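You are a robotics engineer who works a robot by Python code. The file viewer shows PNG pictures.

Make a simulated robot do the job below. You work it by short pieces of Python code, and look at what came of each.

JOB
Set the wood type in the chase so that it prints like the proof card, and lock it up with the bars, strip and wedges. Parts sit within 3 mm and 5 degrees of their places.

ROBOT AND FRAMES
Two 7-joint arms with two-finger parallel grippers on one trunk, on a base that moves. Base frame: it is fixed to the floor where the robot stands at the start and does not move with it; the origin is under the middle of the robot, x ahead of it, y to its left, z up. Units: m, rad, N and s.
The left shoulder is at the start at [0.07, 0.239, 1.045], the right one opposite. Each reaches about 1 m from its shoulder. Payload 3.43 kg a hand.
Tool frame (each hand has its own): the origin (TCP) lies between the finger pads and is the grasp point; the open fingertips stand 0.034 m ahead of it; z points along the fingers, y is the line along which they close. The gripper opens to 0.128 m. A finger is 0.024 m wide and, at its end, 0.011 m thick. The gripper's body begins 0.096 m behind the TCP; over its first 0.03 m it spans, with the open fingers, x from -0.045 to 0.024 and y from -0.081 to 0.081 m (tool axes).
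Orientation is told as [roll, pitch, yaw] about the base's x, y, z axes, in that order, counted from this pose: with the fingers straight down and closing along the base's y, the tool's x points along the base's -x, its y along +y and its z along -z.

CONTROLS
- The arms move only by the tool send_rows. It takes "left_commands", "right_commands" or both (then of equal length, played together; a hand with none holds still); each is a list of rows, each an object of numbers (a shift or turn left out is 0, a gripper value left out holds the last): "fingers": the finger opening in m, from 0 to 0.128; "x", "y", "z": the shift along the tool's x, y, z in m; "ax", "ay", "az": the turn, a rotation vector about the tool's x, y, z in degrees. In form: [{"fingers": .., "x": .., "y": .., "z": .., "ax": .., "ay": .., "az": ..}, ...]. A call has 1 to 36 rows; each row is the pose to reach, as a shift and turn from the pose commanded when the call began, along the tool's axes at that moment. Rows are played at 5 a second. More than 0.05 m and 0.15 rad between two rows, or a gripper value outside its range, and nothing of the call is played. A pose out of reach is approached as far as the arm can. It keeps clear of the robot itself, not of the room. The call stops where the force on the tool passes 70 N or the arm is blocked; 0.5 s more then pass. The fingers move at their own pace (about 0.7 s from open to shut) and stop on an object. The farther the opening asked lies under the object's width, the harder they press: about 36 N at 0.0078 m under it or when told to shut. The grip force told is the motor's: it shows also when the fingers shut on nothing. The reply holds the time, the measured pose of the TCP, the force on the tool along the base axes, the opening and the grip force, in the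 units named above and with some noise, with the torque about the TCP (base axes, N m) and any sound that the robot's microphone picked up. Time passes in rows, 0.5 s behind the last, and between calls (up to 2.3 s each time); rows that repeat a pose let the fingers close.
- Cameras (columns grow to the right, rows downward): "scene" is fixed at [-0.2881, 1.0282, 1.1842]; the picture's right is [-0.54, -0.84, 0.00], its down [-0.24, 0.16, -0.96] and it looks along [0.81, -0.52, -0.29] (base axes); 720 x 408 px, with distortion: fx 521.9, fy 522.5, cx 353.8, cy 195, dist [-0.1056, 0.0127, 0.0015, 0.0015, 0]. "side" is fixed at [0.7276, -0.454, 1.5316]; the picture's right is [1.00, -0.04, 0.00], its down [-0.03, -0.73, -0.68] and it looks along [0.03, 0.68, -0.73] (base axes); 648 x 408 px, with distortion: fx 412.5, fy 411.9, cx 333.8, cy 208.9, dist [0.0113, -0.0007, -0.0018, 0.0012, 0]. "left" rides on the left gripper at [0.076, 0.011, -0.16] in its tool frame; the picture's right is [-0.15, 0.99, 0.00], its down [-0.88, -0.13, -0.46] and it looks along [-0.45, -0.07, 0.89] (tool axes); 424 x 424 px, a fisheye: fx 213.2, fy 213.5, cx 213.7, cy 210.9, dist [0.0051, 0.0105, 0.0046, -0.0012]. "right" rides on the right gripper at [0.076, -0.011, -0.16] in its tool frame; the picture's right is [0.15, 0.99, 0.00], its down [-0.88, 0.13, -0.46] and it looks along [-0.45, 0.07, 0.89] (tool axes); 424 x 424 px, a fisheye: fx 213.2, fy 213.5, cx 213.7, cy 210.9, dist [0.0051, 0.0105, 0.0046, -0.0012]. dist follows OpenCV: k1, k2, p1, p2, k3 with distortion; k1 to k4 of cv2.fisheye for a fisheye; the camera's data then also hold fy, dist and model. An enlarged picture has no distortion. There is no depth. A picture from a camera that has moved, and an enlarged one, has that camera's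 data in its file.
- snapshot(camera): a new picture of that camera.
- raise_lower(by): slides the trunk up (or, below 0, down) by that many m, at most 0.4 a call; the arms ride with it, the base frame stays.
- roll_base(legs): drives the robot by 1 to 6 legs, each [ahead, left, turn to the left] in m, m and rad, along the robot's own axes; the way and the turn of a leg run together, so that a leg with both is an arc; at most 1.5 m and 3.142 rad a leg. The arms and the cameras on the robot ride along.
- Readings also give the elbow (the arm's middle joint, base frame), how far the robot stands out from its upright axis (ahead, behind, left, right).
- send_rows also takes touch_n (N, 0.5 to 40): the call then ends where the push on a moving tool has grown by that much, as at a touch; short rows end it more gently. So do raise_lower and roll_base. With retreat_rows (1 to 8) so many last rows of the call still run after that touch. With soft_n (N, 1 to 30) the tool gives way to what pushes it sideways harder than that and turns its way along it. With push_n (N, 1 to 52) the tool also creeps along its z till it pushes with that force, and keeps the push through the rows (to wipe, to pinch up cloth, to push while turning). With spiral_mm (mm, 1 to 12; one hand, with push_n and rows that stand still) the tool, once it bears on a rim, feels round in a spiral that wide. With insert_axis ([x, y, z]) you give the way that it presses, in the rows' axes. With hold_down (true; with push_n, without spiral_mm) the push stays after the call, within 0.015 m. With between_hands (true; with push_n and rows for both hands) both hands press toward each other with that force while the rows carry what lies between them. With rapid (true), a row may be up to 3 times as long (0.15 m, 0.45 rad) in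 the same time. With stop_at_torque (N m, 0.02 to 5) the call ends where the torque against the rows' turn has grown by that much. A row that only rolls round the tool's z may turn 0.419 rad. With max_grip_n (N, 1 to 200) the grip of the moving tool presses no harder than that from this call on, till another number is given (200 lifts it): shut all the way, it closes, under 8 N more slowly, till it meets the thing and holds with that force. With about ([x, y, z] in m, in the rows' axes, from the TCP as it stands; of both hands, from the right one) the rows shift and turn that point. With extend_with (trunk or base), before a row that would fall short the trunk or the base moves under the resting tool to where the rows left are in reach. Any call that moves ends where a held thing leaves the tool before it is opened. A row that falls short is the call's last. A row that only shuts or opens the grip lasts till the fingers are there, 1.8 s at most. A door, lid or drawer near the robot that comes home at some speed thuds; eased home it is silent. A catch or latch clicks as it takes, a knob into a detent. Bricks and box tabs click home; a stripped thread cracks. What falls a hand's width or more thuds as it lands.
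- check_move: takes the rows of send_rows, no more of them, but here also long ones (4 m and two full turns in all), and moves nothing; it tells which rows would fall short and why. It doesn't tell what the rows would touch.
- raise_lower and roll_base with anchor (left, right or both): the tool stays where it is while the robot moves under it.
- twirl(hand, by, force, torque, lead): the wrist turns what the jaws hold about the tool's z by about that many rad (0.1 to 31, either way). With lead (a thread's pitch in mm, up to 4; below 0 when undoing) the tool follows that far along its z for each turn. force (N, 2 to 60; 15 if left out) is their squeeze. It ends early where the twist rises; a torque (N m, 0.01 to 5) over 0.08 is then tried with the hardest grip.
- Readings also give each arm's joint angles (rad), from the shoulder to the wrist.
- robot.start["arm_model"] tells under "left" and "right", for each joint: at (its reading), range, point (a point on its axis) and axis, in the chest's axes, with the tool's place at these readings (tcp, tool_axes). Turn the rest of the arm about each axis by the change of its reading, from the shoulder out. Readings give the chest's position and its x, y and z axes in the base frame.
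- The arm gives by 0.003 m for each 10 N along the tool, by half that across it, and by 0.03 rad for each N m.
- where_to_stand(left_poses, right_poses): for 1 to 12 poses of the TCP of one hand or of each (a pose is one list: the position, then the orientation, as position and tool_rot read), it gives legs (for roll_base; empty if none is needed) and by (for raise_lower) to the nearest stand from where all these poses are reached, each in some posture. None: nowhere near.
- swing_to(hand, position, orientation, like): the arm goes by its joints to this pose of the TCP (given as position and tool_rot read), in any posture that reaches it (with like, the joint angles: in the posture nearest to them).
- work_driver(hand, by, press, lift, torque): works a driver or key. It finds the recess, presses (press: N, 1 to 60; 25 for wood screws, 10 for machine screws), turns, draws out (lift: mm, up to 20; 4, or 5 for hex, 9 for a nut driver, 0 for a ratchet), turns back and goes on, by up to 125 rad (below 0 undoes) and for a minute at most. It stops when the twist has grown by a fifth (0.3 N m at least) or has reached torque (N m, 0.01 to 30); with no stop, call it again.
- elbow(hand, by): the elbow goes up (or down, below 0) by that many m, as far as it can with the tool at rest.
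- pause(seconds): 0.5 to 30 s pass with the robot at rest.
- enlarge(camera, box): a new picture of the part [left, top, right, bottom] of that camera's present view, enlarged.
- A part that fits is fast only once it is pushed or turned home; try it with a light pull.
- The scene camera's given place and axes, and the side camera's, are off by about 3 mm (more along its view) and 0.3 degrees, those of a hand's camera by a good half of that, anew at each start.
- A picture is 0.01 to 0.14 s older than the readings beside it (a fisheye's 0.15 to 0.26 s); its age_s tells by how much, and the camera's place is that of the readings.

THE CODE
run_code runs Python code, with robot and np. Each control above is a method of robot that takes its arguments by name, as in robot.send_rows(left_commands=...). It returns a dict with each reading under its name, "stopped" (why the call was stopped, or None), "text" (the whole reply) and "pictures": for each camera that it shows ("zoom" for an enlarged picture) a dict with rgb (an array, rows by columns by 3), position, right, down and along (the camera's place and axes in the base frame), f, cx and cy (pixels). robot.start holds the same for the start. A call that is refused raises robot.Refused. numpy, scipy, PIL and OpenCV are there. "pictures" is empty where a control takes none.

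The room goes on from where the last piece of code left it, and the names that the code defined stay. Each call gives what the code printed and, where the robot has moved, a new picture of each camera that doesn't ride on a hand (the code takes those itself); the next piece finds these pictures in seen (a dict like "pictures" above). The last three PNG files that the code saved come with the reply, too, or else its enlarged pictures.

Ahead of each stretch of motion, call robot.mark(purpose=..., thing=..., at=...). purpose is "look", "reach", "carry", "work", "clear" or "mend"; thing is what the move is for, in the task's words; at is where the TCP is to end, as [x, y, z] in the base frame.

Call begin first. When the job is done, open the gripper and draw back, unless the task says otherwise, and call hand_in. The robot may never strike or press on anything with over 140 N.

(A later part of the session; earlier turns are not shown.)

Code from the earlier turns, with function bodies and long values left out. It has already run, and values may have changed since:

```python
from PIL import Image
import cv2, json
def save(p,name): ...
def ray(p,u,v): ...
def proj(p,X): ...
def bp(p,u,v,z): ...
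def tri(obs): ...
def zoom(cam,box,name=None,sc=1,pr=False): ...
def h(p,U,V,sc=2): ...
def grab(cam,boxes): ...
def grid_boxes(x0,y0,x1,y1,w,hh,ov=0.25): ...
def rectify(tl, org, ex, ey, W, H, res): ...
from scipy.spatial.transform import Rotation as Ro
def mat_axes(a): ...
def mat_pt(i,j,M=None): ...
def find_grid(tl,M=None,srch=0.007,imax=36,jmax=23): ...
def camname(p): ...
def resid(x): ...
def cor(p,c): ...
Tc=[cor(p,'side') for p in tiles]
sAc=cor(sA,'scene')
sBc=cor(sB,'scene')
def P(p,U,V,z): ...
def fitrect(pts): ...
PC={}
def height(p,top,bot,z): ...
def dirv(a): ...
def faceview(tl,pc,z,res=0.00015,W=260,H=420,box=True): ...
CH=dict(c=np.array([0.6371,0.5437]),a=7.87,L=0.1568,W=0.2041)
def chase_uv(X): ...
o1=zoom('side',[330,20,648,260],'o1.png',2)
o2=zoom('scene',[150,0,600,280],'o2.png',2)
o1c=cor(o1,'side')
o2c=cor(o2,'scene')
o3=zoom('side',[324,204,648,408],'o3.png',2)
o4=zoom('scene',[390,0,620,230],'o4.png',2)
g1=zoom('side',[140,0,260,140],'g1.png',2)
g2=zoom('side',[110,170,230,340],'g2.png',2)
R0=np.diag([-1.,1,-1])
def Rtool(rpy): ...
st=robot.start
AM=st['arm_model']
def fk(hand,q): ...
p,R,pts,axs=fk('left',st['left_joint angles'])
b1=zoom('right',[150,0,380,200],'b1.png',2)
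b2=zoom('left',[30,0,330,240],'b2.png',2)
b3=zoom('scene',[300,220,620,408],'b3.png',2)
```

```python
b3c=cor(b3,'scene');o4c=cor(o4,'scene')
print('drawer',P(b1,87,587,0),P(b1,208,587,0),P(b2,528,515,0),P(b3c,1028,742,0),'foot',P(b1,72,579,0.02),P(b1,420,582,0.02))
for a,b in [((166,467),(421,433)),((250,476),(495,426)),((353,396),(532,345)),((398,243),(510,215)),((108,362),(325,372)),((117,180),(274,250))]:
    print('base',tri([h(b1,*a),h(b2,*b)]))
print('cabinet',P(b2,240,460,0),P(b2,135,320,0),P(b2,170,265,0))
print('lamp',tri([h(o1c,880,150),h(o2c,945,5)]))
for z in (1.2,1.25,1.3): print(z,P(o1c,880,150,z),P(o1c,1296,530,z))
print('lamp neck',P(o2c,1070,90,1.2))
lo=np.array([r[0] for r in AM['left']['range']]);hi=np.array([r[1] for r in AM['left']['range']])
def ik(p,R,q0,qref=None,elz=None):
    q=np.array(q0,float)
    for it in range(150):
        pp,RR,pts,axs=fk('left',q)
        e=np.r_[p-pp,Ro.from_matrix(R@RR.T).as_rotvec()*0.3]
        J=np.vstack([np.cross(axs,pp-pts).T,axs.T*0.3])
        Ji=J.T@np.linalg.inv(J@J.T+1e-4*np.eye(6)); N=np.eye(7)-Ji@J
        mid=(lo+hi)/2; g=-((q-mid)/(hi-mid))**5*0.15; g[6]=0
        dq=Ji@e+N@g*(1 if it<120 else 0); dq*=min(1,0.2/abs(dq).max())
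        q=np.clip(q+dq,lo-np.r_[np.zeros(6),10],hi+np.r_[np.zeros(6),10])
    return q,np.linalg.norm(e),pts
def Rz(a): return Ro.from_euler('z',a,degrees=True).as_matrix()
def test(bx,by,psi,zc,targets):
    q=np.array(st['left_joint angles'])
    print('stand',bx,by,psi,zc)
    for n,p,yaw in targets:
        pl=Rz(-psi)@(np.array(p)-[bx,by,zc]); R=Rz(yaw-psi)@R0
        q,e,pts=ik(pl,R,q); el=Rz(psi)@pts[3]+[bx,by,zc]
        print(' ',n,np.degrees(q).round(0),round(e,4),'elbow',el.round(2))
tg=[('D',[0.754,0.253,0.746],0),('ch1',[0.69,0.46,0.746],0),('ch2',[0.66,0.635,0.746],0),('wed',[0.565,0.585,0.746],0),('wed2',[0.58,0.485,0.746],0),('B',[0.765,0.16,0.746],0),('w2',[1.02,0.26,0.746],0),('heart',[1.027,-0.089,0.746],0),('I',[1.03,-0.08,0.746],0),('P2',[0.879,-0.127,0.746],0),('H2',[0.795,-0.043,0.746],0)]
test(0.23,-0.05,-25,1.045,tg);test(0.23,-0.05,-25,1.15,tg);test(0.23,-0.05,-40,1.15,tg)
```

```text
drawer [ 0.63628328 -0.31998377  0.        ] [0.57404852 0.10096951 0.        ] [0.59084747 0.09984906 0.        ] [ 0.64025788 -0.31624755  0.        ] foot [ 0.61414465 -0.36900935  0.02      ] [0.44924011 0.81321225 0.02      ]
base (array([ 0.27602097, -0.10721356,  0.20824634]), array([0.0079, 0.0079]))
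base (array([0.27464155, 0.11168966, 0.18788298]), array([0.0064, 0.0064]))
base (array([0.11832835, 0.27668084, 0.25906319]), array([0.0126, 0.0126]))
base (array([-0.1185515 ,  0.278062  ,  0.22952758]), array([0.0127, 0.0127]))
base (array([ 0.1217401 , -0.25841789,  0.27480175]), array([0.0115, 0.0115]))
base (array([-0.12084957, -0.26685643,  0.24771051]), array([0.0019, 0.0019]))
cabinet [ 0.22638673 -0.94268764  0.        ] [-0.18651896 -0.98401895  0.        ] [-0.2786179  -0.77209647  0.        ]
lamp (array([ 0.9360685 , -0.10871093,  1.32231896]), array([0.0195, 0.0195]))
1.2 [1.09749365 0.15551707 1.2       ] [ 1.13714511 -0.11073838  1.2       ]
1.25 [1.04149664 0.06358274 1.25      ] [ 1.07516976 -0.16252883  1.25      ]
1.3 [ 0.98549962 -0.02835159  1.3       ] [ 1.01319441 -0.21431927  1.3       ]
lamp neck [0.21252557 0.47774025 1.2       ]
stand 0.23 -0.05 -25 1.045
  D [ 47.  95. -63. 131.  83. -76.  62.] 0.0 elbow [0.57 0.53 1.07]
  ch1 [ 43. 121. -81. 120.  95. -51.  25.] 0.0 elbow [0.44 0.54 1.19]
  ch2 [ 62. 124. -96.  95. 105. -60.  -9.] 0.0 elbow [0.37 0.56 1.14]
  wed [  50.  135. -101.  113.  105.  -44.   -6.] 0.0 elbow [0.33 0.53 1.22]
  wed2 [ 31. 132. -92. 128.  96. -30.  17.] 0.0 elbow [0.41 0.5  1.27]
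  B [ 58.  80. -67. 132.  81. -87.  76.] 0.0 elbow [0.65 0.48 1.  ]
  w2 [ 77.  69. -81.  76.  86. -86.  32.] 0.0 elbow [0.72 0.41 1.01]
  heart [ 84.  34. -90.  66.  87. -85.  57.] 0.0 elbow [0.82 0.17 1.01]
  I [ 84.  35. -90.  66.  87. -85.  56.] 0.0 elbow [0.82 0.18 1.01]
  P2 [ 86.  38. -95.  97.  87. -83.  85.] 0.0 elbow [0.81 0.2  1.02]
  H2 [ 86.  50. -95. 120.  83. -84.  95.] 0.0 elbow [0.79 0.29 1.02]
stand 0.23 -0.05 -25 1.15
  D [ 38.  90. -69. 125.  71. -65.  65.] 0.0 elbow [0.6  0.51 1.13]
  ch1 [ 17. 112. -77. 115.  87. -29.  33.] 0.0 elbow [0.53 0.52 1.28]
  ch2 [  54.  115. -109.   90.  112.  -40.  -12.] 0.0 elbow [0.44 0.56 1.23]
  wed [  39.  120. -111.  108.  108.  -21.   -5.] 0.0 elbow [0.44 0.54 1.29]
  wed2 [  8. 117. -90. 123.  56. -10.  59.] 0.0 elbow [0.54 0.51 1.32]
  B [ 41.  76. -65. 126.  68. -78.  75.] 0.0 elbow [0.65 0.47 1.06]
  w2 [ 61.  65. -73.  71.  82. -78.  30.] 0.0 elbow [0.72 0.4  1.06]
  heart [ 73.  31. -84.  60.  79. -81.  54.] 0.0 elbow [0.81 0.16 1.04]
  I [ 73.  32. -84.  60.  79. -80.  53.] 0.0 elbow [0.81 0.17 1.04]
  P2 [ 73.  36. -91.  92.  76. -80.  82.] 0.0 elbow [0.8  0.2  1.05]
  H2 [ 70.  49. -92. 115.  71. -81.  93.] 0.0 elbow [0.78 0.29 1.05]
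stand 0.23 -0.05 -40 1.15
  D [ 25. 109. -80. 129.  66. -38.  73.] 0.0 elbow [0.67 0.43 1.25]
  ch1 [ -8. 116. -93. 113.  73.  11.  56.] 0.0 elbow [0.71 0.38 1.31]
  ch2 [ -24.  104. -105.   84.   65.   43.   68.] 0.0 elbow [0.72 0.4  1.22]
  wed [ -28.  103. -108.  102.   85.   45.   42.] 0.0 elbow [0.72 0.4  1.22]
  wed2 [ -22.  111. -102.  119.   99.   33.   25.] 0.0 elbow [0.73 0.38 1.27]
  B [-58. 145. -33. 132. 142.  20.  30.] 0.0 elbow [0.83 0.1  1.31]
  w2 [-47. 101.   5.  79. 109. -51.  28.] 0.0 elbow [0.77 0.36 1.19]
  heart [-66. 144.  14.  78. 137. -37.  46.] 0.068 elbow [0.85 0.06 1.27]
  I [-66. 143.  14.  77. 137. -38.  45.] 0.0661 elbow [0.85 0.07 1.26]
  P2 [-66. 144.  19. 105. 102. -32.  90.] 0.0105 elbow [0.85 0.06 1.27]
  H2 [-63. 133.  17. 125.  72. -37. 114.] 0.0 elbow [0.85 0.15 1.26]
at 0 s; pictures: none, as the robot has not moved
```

```python
def Rg(yaw,lean=0.):
    # lean>0: the wrist leans toward the camera side (tool +x), about the closing axis
    return Rz(yaw)@R0@Ro.from_euler('y',-lean,degrees=True).as_matrix()
print((Rg(0,20)@[0,0,-1]).round(3))
def chp(u,v,z): 
    return np.r_[CH['c'],0]+dirv(CH['a'])*(CH['L']/2-u)+dirv(CH['a']+90)*v+[0,0,z]
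ca=CH['a']
plan=[('bar2',-82,0,0.008,0,-82),('star',-51.1,0,0.057,-0.086,98),('H2',93.9,0,0.057,-0.043,8),('A2',78.5,0,0.057,-0.028,-82),('P1',6.7,0,0.057,0,-82),('P2',-87.8,0,0.057,0.027,-82),('Y2',-56.7,0,0.057,0.055,98),('heart',-83,0,0.057,0.085,-82),
('strip',6.4,0,0.1,0,-82),('B',42.3,0,0.114,-0.088,-82),('I',-12.7,15,0.114,-0.065,-82),('R',31.3,0,0.114,-0.048,-82),('T',2.4,0,0.114,-0.023,-82),('H1',-71.2,-20,0.114,0.016,8),('D',79.5,0,0.114,0.03,-82),('A1',-87.4,0,0.114,0.058,-82),('Y1',86.5,0,0.114,0.087,-82),('bar1',-90.4,0,0.135,0,-82),('w1',-55.6,-10,0.149,-0.05,-82),('w2',63.7,20,0.149,0.05,-82)]
def test2(bx,by,psi,zc):
    q=np.array(st['left_joint angles']); print('stand',bx,by,psi,zc)
    for n,yaw,lean,u,v,yc in plan:
        s=n
        for p,y in ((np.r_[PC[n]['c'],0.712],yaw),(chp(u,v,0.714),yc)):
            R=Rg(y,lean); p=p-R[:,2]*0.034
            q,e,pts=ik(Rz(-psi)@(p-[bx,by,zc]),Rz(-psi)@R,qn); el=Rz(psi)@pts[3]+[bx,by,zc]
            q[6]=(q[6]+np.pi)%(2*np.pi)-np.pi
            s+=f" | {np.degrees(q).round(0).astype(int).tolist()} {e:.3f} {el.round(2).tolist()}"
        print(s)
qn=np.radians([75,70,-80,100,85,-85,0])
test2(0.26,-0.08,-8,1.08)
```

```text
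[-0.342  0.     0.94 ]
stand 0.26 -0.08 -8 1.08
bar2 | [84, 24, -96, 96, 83, -82, -1] 0.000 [0.78, 0.23, 1.03] | [45, 100, -69, 100, 93, -66, -72] 0.000 [0.4, 0.57, 1.12]
star | [80, 45, -88, 76, 84, -83, -12] 0.000 [0.71, 0.38, 1.03] | [42, 102, -68, 119, 86, -64, 126] 0.000 [0.39, 0.57, 1.13]
H2 | [84, 32, -98, 112, 81, -82, -176] 0.000 [0.76, 0.29, 1.04] | [41, 104, -69, 114, 90, -61, 27] 0.000 [0.38, 0.57, 1.15]
A2 | [81, 29, -90, 72, 84, -83, 129] 0.000 [0.77, 0.27, 1.02] | [42, 105, -71, 112, 91, -61, -66] 0.000 [0.37, 0.57, 1.15]
P1 | [81, 42, -93, 96, 83, -82, 69] 0.000 [0.73, 0.36, 1.03] | [43, 106, -73, 108, 93, -60, -71] 0.000 [0.37, 0.57, 1.15]
P2 | [83, 19, -96, 89, 84, -82, -9] 0.000 [0.78, 0.19, 1.03] | [44, 106, -74, 104, 95, -60, -76] 0.000 [0.36, 0.57, 1.15]
Y2 | [81, 37, -90, 75, 84, -83, -10] 0.000 [0.74, 0.33, 1.02] | [46, 106, -76, 99, 98, -60, 98] 0.000 [0.36, 0.57, 1.15]
heart | [81, 12, -88, 53, 83, -85, -34] 0.000 [0.78, 0.14, 1.02] | [47, 106, -78, 94, 100, -60, -87] 0.000 [0.36, 0.57, 1.15]
strip | [82, 26, -93, 82, 84, -83, 71] 0.000 [0.77, 0.25, 1.03] | [43, 111, -77, 113, 93, -55, -70] 0.000 [0.34, 0.57, 1.18]
B | [76, 61, -91, 125, 78, -84, 115] 0.000 [0.64, 0.47, 1.03] | [39, 109, -71, 127, 83, -57, -51] 0.000 [0.36, 0.57, 1.17]
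I | [77, 17, -83, 61, 68, -76, 41] 0.000 [0.78, 0.18, 0.99] | [51, 111, -85, 114, 108, -53, -81] 0.000 [0.32, 0.57, 1.16]
R | [80, 51, -95, 122, 78, -83, 111] 0.000 [0.69, 0.41, 1.03] | [40, 111, -75, 122, 87, -54, -60] 0.000 [0.34, 0.56, 1.18]
T | [83, 40, -97, 118, 79, -82, 90] 0.000 [0.74, 0.35, 1.03] | [41, 112, -76, 118, 90, -54, -65] 0.000 [0.34, 0.56, 1.18]
H1 | [85, 43, -101, 75, 81, -93, -30] 0.000 [0.73, 0.36, 1.05] | [32, 102, -63, 100, 101, -78, 13] 0.000 [0.4, 0.57, 1.14]
D | [68, 73, -82, 125, 78, -83, 139] 0.000 [0.56, 0.52, 1.03] | [44, 113, -81, 111, 95, -53, -76] 0.000 [0.32, 0.56, 1.18]
A1 | [74, 66, -85, 105, 82, -83, -41] 0.000 [0.6, 0.5, 1.03] | [46, 113, -83, 106, 98, -54, -82] 0.000 [0.32, 0.56, 1.18]
Y1 | [76, 62, -88, 111, 80, -83, 145] 0.000 [0.63, 0.47, 1.03] | [49, 113, -85, 101, 100, -55, -88] 0.000 [0.32, 0.56, 1.17]
bar1 | [81, 46, -94, 110, 81, -82, -18] 0.000 [0.71, 0.38, 1.03] | [42, 115, -80, 118, 92, -51, -70] 0.000 [0.32, 0.56, 1.2]
w1 | [83, 52, -96, 89, 84, -89, -10] 0.000 [0.69, 0.42, 1.04] | [33, 112, -72, 132, 71, -58, -42] 0.000 [0.35, 0.56, 1.2]
w2 | [81, 45, -93, 79, 66, -86, 109] 0.000 [0.72, 0.38, 1.03] | [71, 115, -101, 94, 118, -66, -107] 0.000 [0.27, 0.56, 1.12]
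at 0 s; pictures: none, as the robot has not moved
```

```python
from scipy.spatial.transform import Slerp
from scipy.interpolate import splprep, splev
S=dict(st)
def upd(r):
    global S
    if 'left_position' in r: S=r
    return r
def pose(hand='left',r=None):
    r=r or S; return np.array(r[hand+'_position'],float),Rtool(r[hand+'_tool_rot'])
def rows_of(poses,fing=None,hand='left',ref=None):
    p0,R0_=ref or pose(hand); rows=[]
    for i,(p,R) in enumerate(poses):
        d=R0_.T@(p-p0); w=np.degrees(Ro.from_matrix(R0_.T@R).as_rotvec())
        row=dict(x=float(d[0]),y=float(d[1]),z=float(d[2]),ax=float(w[0]),ay=float(w[1]),az=float(w[2]))
        if fing is not None:
            f=fing[i] if hasattr(fing,'__len__') else fing
            if f is not None: row['fingers']=float(f)
        rows.append(row)
    return rows
def ease(n,k=0.25):
    t=np.linspace(0,1,401); v=np.clip(np.minimum(t,1-t)/k,0,1)*0.85+0.15; s=np.r_[0,np.cumsum((v[1:]+v[:-1])/2)]; s/=s[-1]
    return np.interp(np.arange(1,n+1)/n,t,s)
def brief(r,hand='left'):
    print('t',r.get('t'),'stop',r['stopped'],'p',r[hand+'_position'],'rot',np.degrees(r[hand+'_tool_rot']).round(2),'F',r[hand+'_wrist_force'],'w',r[hand+'_grip_width'],'g',r[hand+'_finger_force'],'q',np.degrees(r[hand+'_joint angles']).round(0).astype(int).tolist(),'el',r[hand+'_elbow'])
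pr0,Rr0=pose('right'); tgt=np.array([0.32,-0.30,0.98])
rw=rows_of([(pr0+(tgt-pr0)*s,Rr0) for s in ease(9)],hand='right')
print(robot.check_move(right_commands=rw)['text'])
robot.mark(purpose='clear',thing='idle right hand, drawn in before rolling up to the desk',at=tgt.tolist())
r=upd(robot.send_rows(right_commands=rw)); brief(r,'right')
robot.mark(purpose='reach',thing='pale bar',at=[0.785,0.19,0.997])
r=upd(robot.roll_base(legs=[[0.258,-0.078,float(np.radians(-10))]])); print(r['text'])
```

```text
right hand would fall short: row 9 (row 9: joint 4 at its end (1 is at the shoulder); short by 0.006 m and 0.0 rad; the last pose is in reach with the trunk moved by -0.05 m; with extend_with the robot looks for a place from which the rows are in reach)
t 2.5 stop None p [0.322, -0.3026, 0.9824] rot [0.06 0.23 0.  ] F [0.2, -0.4, -0.7] w 0.1279 g 0.0 q [114, 67, -77, 144, -55, 102, -98] el [0.2449, -0.6207, 1.1306]
t: 4.8
left_position: [0.7676, 0.1933, 0.9972]
left_tool_rot: [-0.001, 0.003, -0.169]
left_wrist_force: [-0.1, -1.1, -0.6]
left_torque: [0.01, -0.03, 0.01]
left_grip_width: 0.1279
left_finger_force: 0.0
left_joint angles: [1.686, 1.136, -1.136, 2.072, 1.897, -2.011, 1.021]
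left_elbow: [0.6232, 0.4608, 1.0821]
right_position: [0.5169, -0.4539, 0.9823]
right_tool_rot: [0.003, 0.007, -0.168]
right_wrist_force: [1.4, 0.0, 0.3]
right_torque: [0.0, 0.04, 0.02]
right_grip_width: 0.1279
right_finger_force: 0.1
right_joint angles: [1.984, 1.169, -1.337, 2.513, -0.963, 1.78, -1.712]
right_elbow: [0.3904, -0.7553, 1.1296]
trunk travel left (down, up): [-0.525, 0.415]
robot x, y, heading: [0.2494, -0.1037, -0.169]
stands out: [0.517, 0.299, 0.696, 0.692]
chest position: [0.2545, -0.1017, 1.0449]
chest axes: [[0.986, -0.1669, -0.0034], [0.1669, 0.986, 0.0], [0.0033, -0.0005, 1.0]]
at 5 s; pictures: scene, side
```

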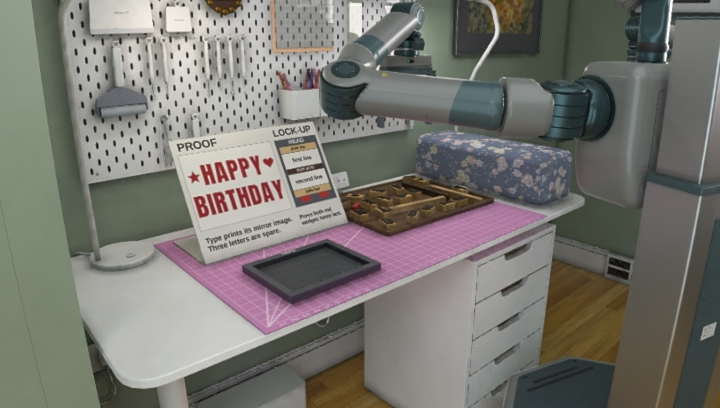

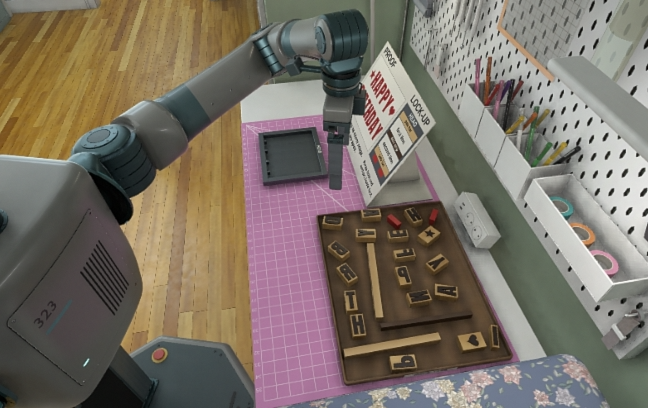

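```python
def rawpix(p,X):
    # pixel in the raw (distorted) picture
    d=np.asarray(X,float)-p['position']; v=np.stack([d@p['right'],d@p['down'],d@p['along']],-1).reshape(-1,3)
    K=np.array([[p['f'],0,p['cx']],[0,p['fy'],p['cy']],[0,0,1.]])
    if p['model']=='fisheye':
        r=np.hypot(v[:,0],v[:,1]); th=np.arctan2(r,v[:,2]); k=p['dist']; td=th*(1+k[0]*th**2+k[1]*th**4+k[2]*th**6+k[3]*th**8)
        return np.stack([p['cx']+p['f']*td*v[:,0]/r,p['cy']+p['fy']*td*v[:,1]/r],-1)
    return cv2.projectPoints(v,np.zeros(3),np.zeros(3),K,np.array(p['dist']))[0].reshape(-1,2)
FIX={c:st['pictures'][c] for c in('side','scene')}
def zoom_at(cam,X,w,name=None,sc=2,raw=None):
    p=raw or (FIX[cam] if cam in FIX else robot.snapshot(camera=cam)['pictures'][cam])
    u,v=rawpix(p,X)[0]; H,W=p['rgb'].shape[:2]; hh=w*H/W
    x0=np.clip(u-w/2,0,W-w);y0=np.clip(v-hh/2,0,H-hh)
    return zoom(cam,[x0,y0,x0+w,y0+hh],name,sc)
sn=robot.snapshot(camera='left'); print(sn.keys()); print(sn['text'][:600])
rawL=sn['pictures']['left']
p,R=pose()
tipsL=[[sx*0.012,sy*0.064,0.034] for sy in(1,-1) for sx in(1,-1)]
def draw(pic,pts,sc=2,col=(255,255,0)):
    im=cv2.resize(pic['rgb'],None,fx=sc,fy=sc,interpolation=cv2.INTER_CUBIC)
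    for u,v in (proj(pic,np.array(pts))+.5)*sc-.5: cv2.drawMarker(im,(int(round(u)),int(round(v))),col,cv2.MARKER_CROSS,9,1)
    return im
W_=[p+R@np.array(l) for l in tipsL]
f1=zoom_at('left',p+R@[0,0.064,0.03],70,raw=rawL); f2=zoom_at('left',p+R@[0,-0.064,0.03],70,raw=rawL)
Image.fromarray(np.hstack([draw(f2,W_),draw(f1,W_)])).save('ftips.png')
print(((proj(f1,np.array(W_))+.5)*2-.5).round(0),((proj(f2,np.array(W_))+.5)*2-.5).round(0))
fs=zoom_at('side',p+R@[0,0,0.02],108); fc=zoom_at('scene',p+R@[0,0,0.02],120)
Image.fromarray(draw(cor(fs,'side'),W_)).save('fs.png');Image.fromarray(draw(cor(fc,'scene'),W_)).save('fc.png')
TS2=grab('left',grid_boxes(40,100,380,280,100,100))
```

```text
dict_keys(['stopped', 'text', 'taken', 'pictures'])
taken
[[  377.   315.]
 [  377.   562.]
 [-1013.   510.]
 [ -944.   737.]] [[1869.   93.]
 [1869.  349.]
 [ 429.  295.]
 [ 501.  531.]]
at 5 s; pictures: ftips.png, fs.png, fc.png
```

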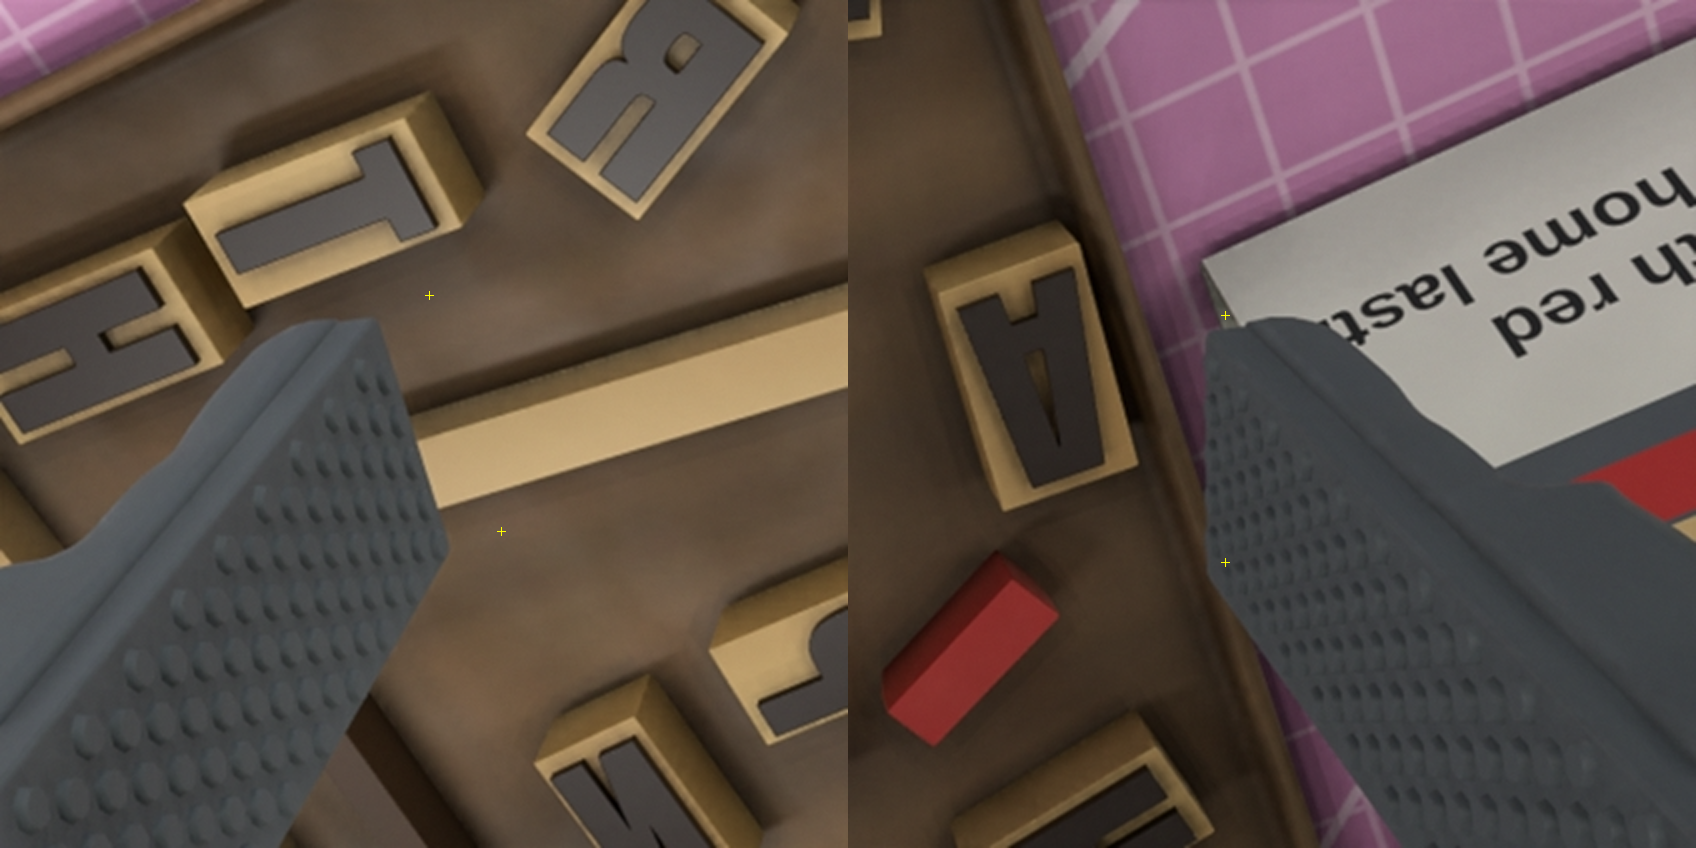

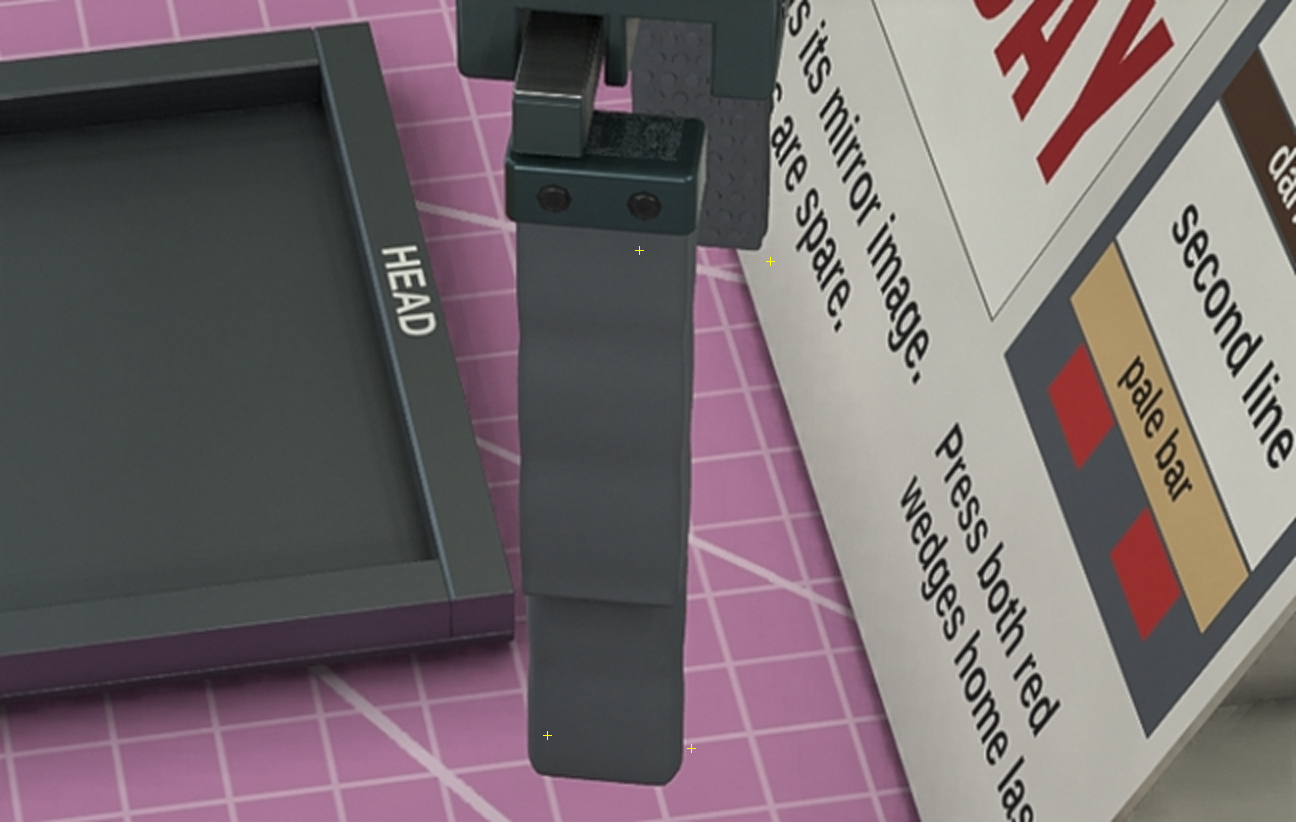

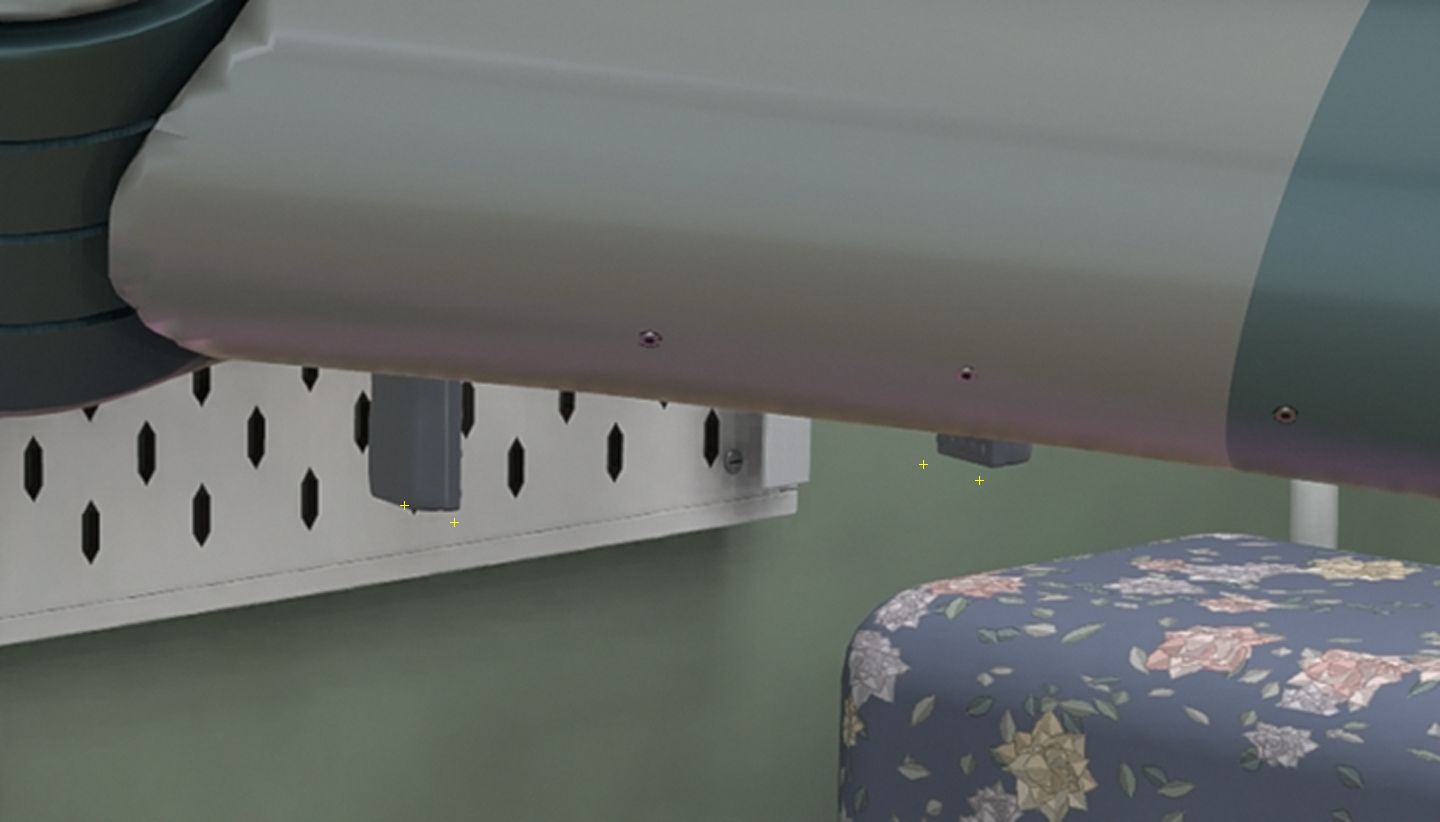

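```python
def yaw_lean(R):
    yv=R[:,1]; yaw=np.degrees(np.arctan2(-yv[0],yv[1])); Rl=(Rz(yaw)@R0).T@R
    return yaw,-np.degrees(Ro.from_matrix(Rl).as_rotvec()[1])
TIP=0.034
def tip(r=None):
    p,R=pose('left',r); return p+R[:,2]*TIP
def unwrap_to(y,ref): return y+360*round((ref-y)/360)
YAW=[-9.7]
def cur_yaw():
    y,l=yaw_lean(pose()[1]); y=unwrap_to(y,YAW[0]); YAW[0]=y; return y,l
def curve(way,rad=0.05):
    # polyline with rounded corners, densely sampled
    way=[np.array(w,float) for w in way]; out=[way[0]]
    for i in range(1,len(way)-1):
        a,b,c=way[i-1],way[i],way[i+1]; r_=rad[i-1] if hasattr(rad,'__len__') else rad
        la=np.linalg.norm(a-b);lc=np.linalg.norm(c-b)
        ra=min(r_,la*(0.5 if i>1 else 0.9));rc=min(r_,lc*(0.5 if i<len(way)-2 else 0.9))
        p0=b+(a-b)/la*ra;p2=b+(c-b)/lc*rc
        for t in np.linspace(0,1,15): out.append((1-t)**2*p0+2*t*(1-t)*b+t*t*p2)
    out.append(way[-1]); out=np.array(out)
    s=np.r_[0,np.cumsum(np.linalg.norm(np.diff(out,axis=0),axis=1))]
    ss=np.linspace(0,s[-1],600); return np.stack([np.interp(ss,s,out[:,k]) for k in range(3)],1),ss
def sstep(t,a,b): 
    x=np.clip((t-a)/max(b-a,1e-9),0,1); return 0.35*x*x*(3-2*x)+0.65*x
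def path(way,yaw1,lean1=0.,rad=0.05,turn=(0,0),step=0.044,astep=7.8,nmin=3):
    """tip path from the present pose through way; yaw/lean change between turn[0] m after the start and turn[1] m before the end"""
    y0,l0=cur_yaw(); R_now=pose()[1]; dR=Ro.from_matrix(R_now@Rg(y0,l0).T).as_rotvec()
    X,ss=curve([tip()]+list(way),rad); L=ss[-1]
    f=sstep(ss,turn[0],L-turn[1]); ys=y0+(yaw1-y0)*f; ls=l0+(lean1-l0)*f
    dang=np.hypot(np.diff(ys),np.diff(ls)); ds=np.diff(ss)+np.abs(np.diff(ls))*np.pi/180*TIP
    edge=np.minimum(ss[1:],L-ss[:-1]); slow=np.clip(0.22+edge/0.06,0,1)
    cost=np.r_[0,np.cumsum(np.maximum(ds/(step*slow),dang/astep))]
    n=max(nmin,int(np.ceil(cost[-1]))); idx=np.interp(np.arange(1,n+1)/n*cost[-1],cost,np.arange(len(ss)))
    out=[];fr=[]
    for i in idx:
        g=lambda A: np.interp(i,np.arange(len(ss)),A)
        x=np.array([g(X[:,k]) for k in range(3)]); R=Ro.from_rotvec(dR*(1-g(ss)/L)).as_matrix()@Rg(g(ys),g(ls))
        out.append((x-R[:,2]*TIP,R)); fr.append(g(ss))
    return out,np.array(fr)
def run(poses,fing=None,yaw=None,show=True,**kw):
    r=upd(robot.send_rows(left_commands=rows_of(poses,fing),**kw))
    if yaw is not None and not r['stopped']: YAW[0]=yaw
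    if show: brief(r)
    ex=[l for l in r['text'].split('\n') if not l.startswith(('t:','left_','right_','trunk','robot x','stands','chest'))]
    if ex: print('   >>',ex)
    return r
def chk(poses,fing=None):
    t=robot.check_move(left_commands=rows_of(poses,fing))['text']; print(len(poses),'rows:',t); return t
tg_=np.r_[PC['bar1']['c']+[0.003,0],0.742]
ps,fr=path([tg_+[0,0,0.07],tg_],-90.4,turn=(0,0.03))
fing=list(np.interp(fr,[0,fr[-1]*0.7],[0.128,0.034]))
chk(ps,fing)
robot.mark(purpose='reach',thing='pale bar (head)',at=ps[-1][0].tolist())
r=run(ps,fing,yaw=-90.4); print(ps[-1][0])
```

```text
13 rows: every row is in reach
t 8.6 stop None p [0.8482, 0.0739, 0.7776] rot [-6.000e-02 -1.700e-01 -9.041e+01] F [-0.1, 0.3, -1.1] w 0.0337 g 0.0 q [84, 51, -86, 112, 86, -91, -20] el [0.7008, 0.3821, 1.0138]
   >> ["left joints allow a turn about the tool's z of: [2.618, -3.316]"]
[0.84679013 0.07488131 0.776     ]
at 9 s; pictures: scene, side
```

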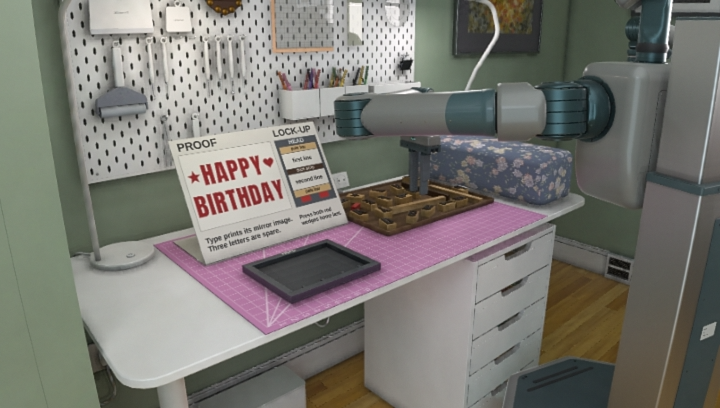

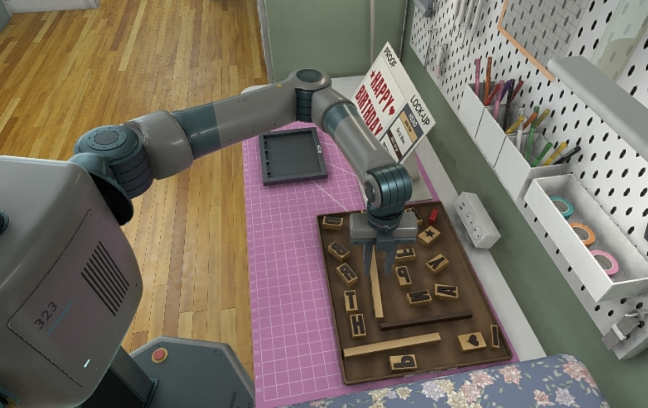

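```python
rawL=robot.snapshot(camera='left')['pictures']['left']
p,R=pose(); w=S['left_grip_width']
W_=[p+R@np.array([sx*0.012,sy*w/2,0.034]) for sy in(1,-1) for sx in(1,-1)]
hA=zoom_at('left',p+R@[0,0,0.04],90,raw=rawL); 
fs=zoom_at('side',p+R@[0,0,0.04],70); fc=zoom_at('scene',p+R@[0,0,0.04],70)
HA=grab('left',grid_boxes(70,60,360,280,100,100)); SA=S
Image.fromarray(np.hstack([cv2.resize(rawL['rgb'],None,fx=2,fy=2,interpolation=cv2.INTER_CUBIC),draw(hA,W_)])).save('h.png')
Image.fromarray(draw(cor(fs,'side'),W_)).save('fs.png');Image.fromarray(draw(cor(fc,'scene'),W_)).save('fc.png')
for q in (hA,cor(fs,'side'),cor(fc,'scene')): print(((proj(q,np.array(W_))+.5)*2-.5).round(0).tolist())
print(R.T@(hA['position']-p),R.T@hA['right'],R.T@hA['along'])
```

```text
[[575.0, 331.0], [598.0, 537.0], [260.0, 375.0], [299.0, 577.0]]
[[795.0, 314.0], [818.0, 474.0], [529.0, 322.0], [547.0, 482.0]]
[[574.0, 379.0], [704.0, 352.0], [722.0, 435.0], [853.0, 408.0]]
[ 0.07599301  0.00978904 -0.16033857] [-1.45176066e-01  9.89371408e-01 -5.53842014e-04] [-0.45012144 -0.06564941  0.89062046]
at 9 s; pictures: h.png, fs.png, fc.png
```

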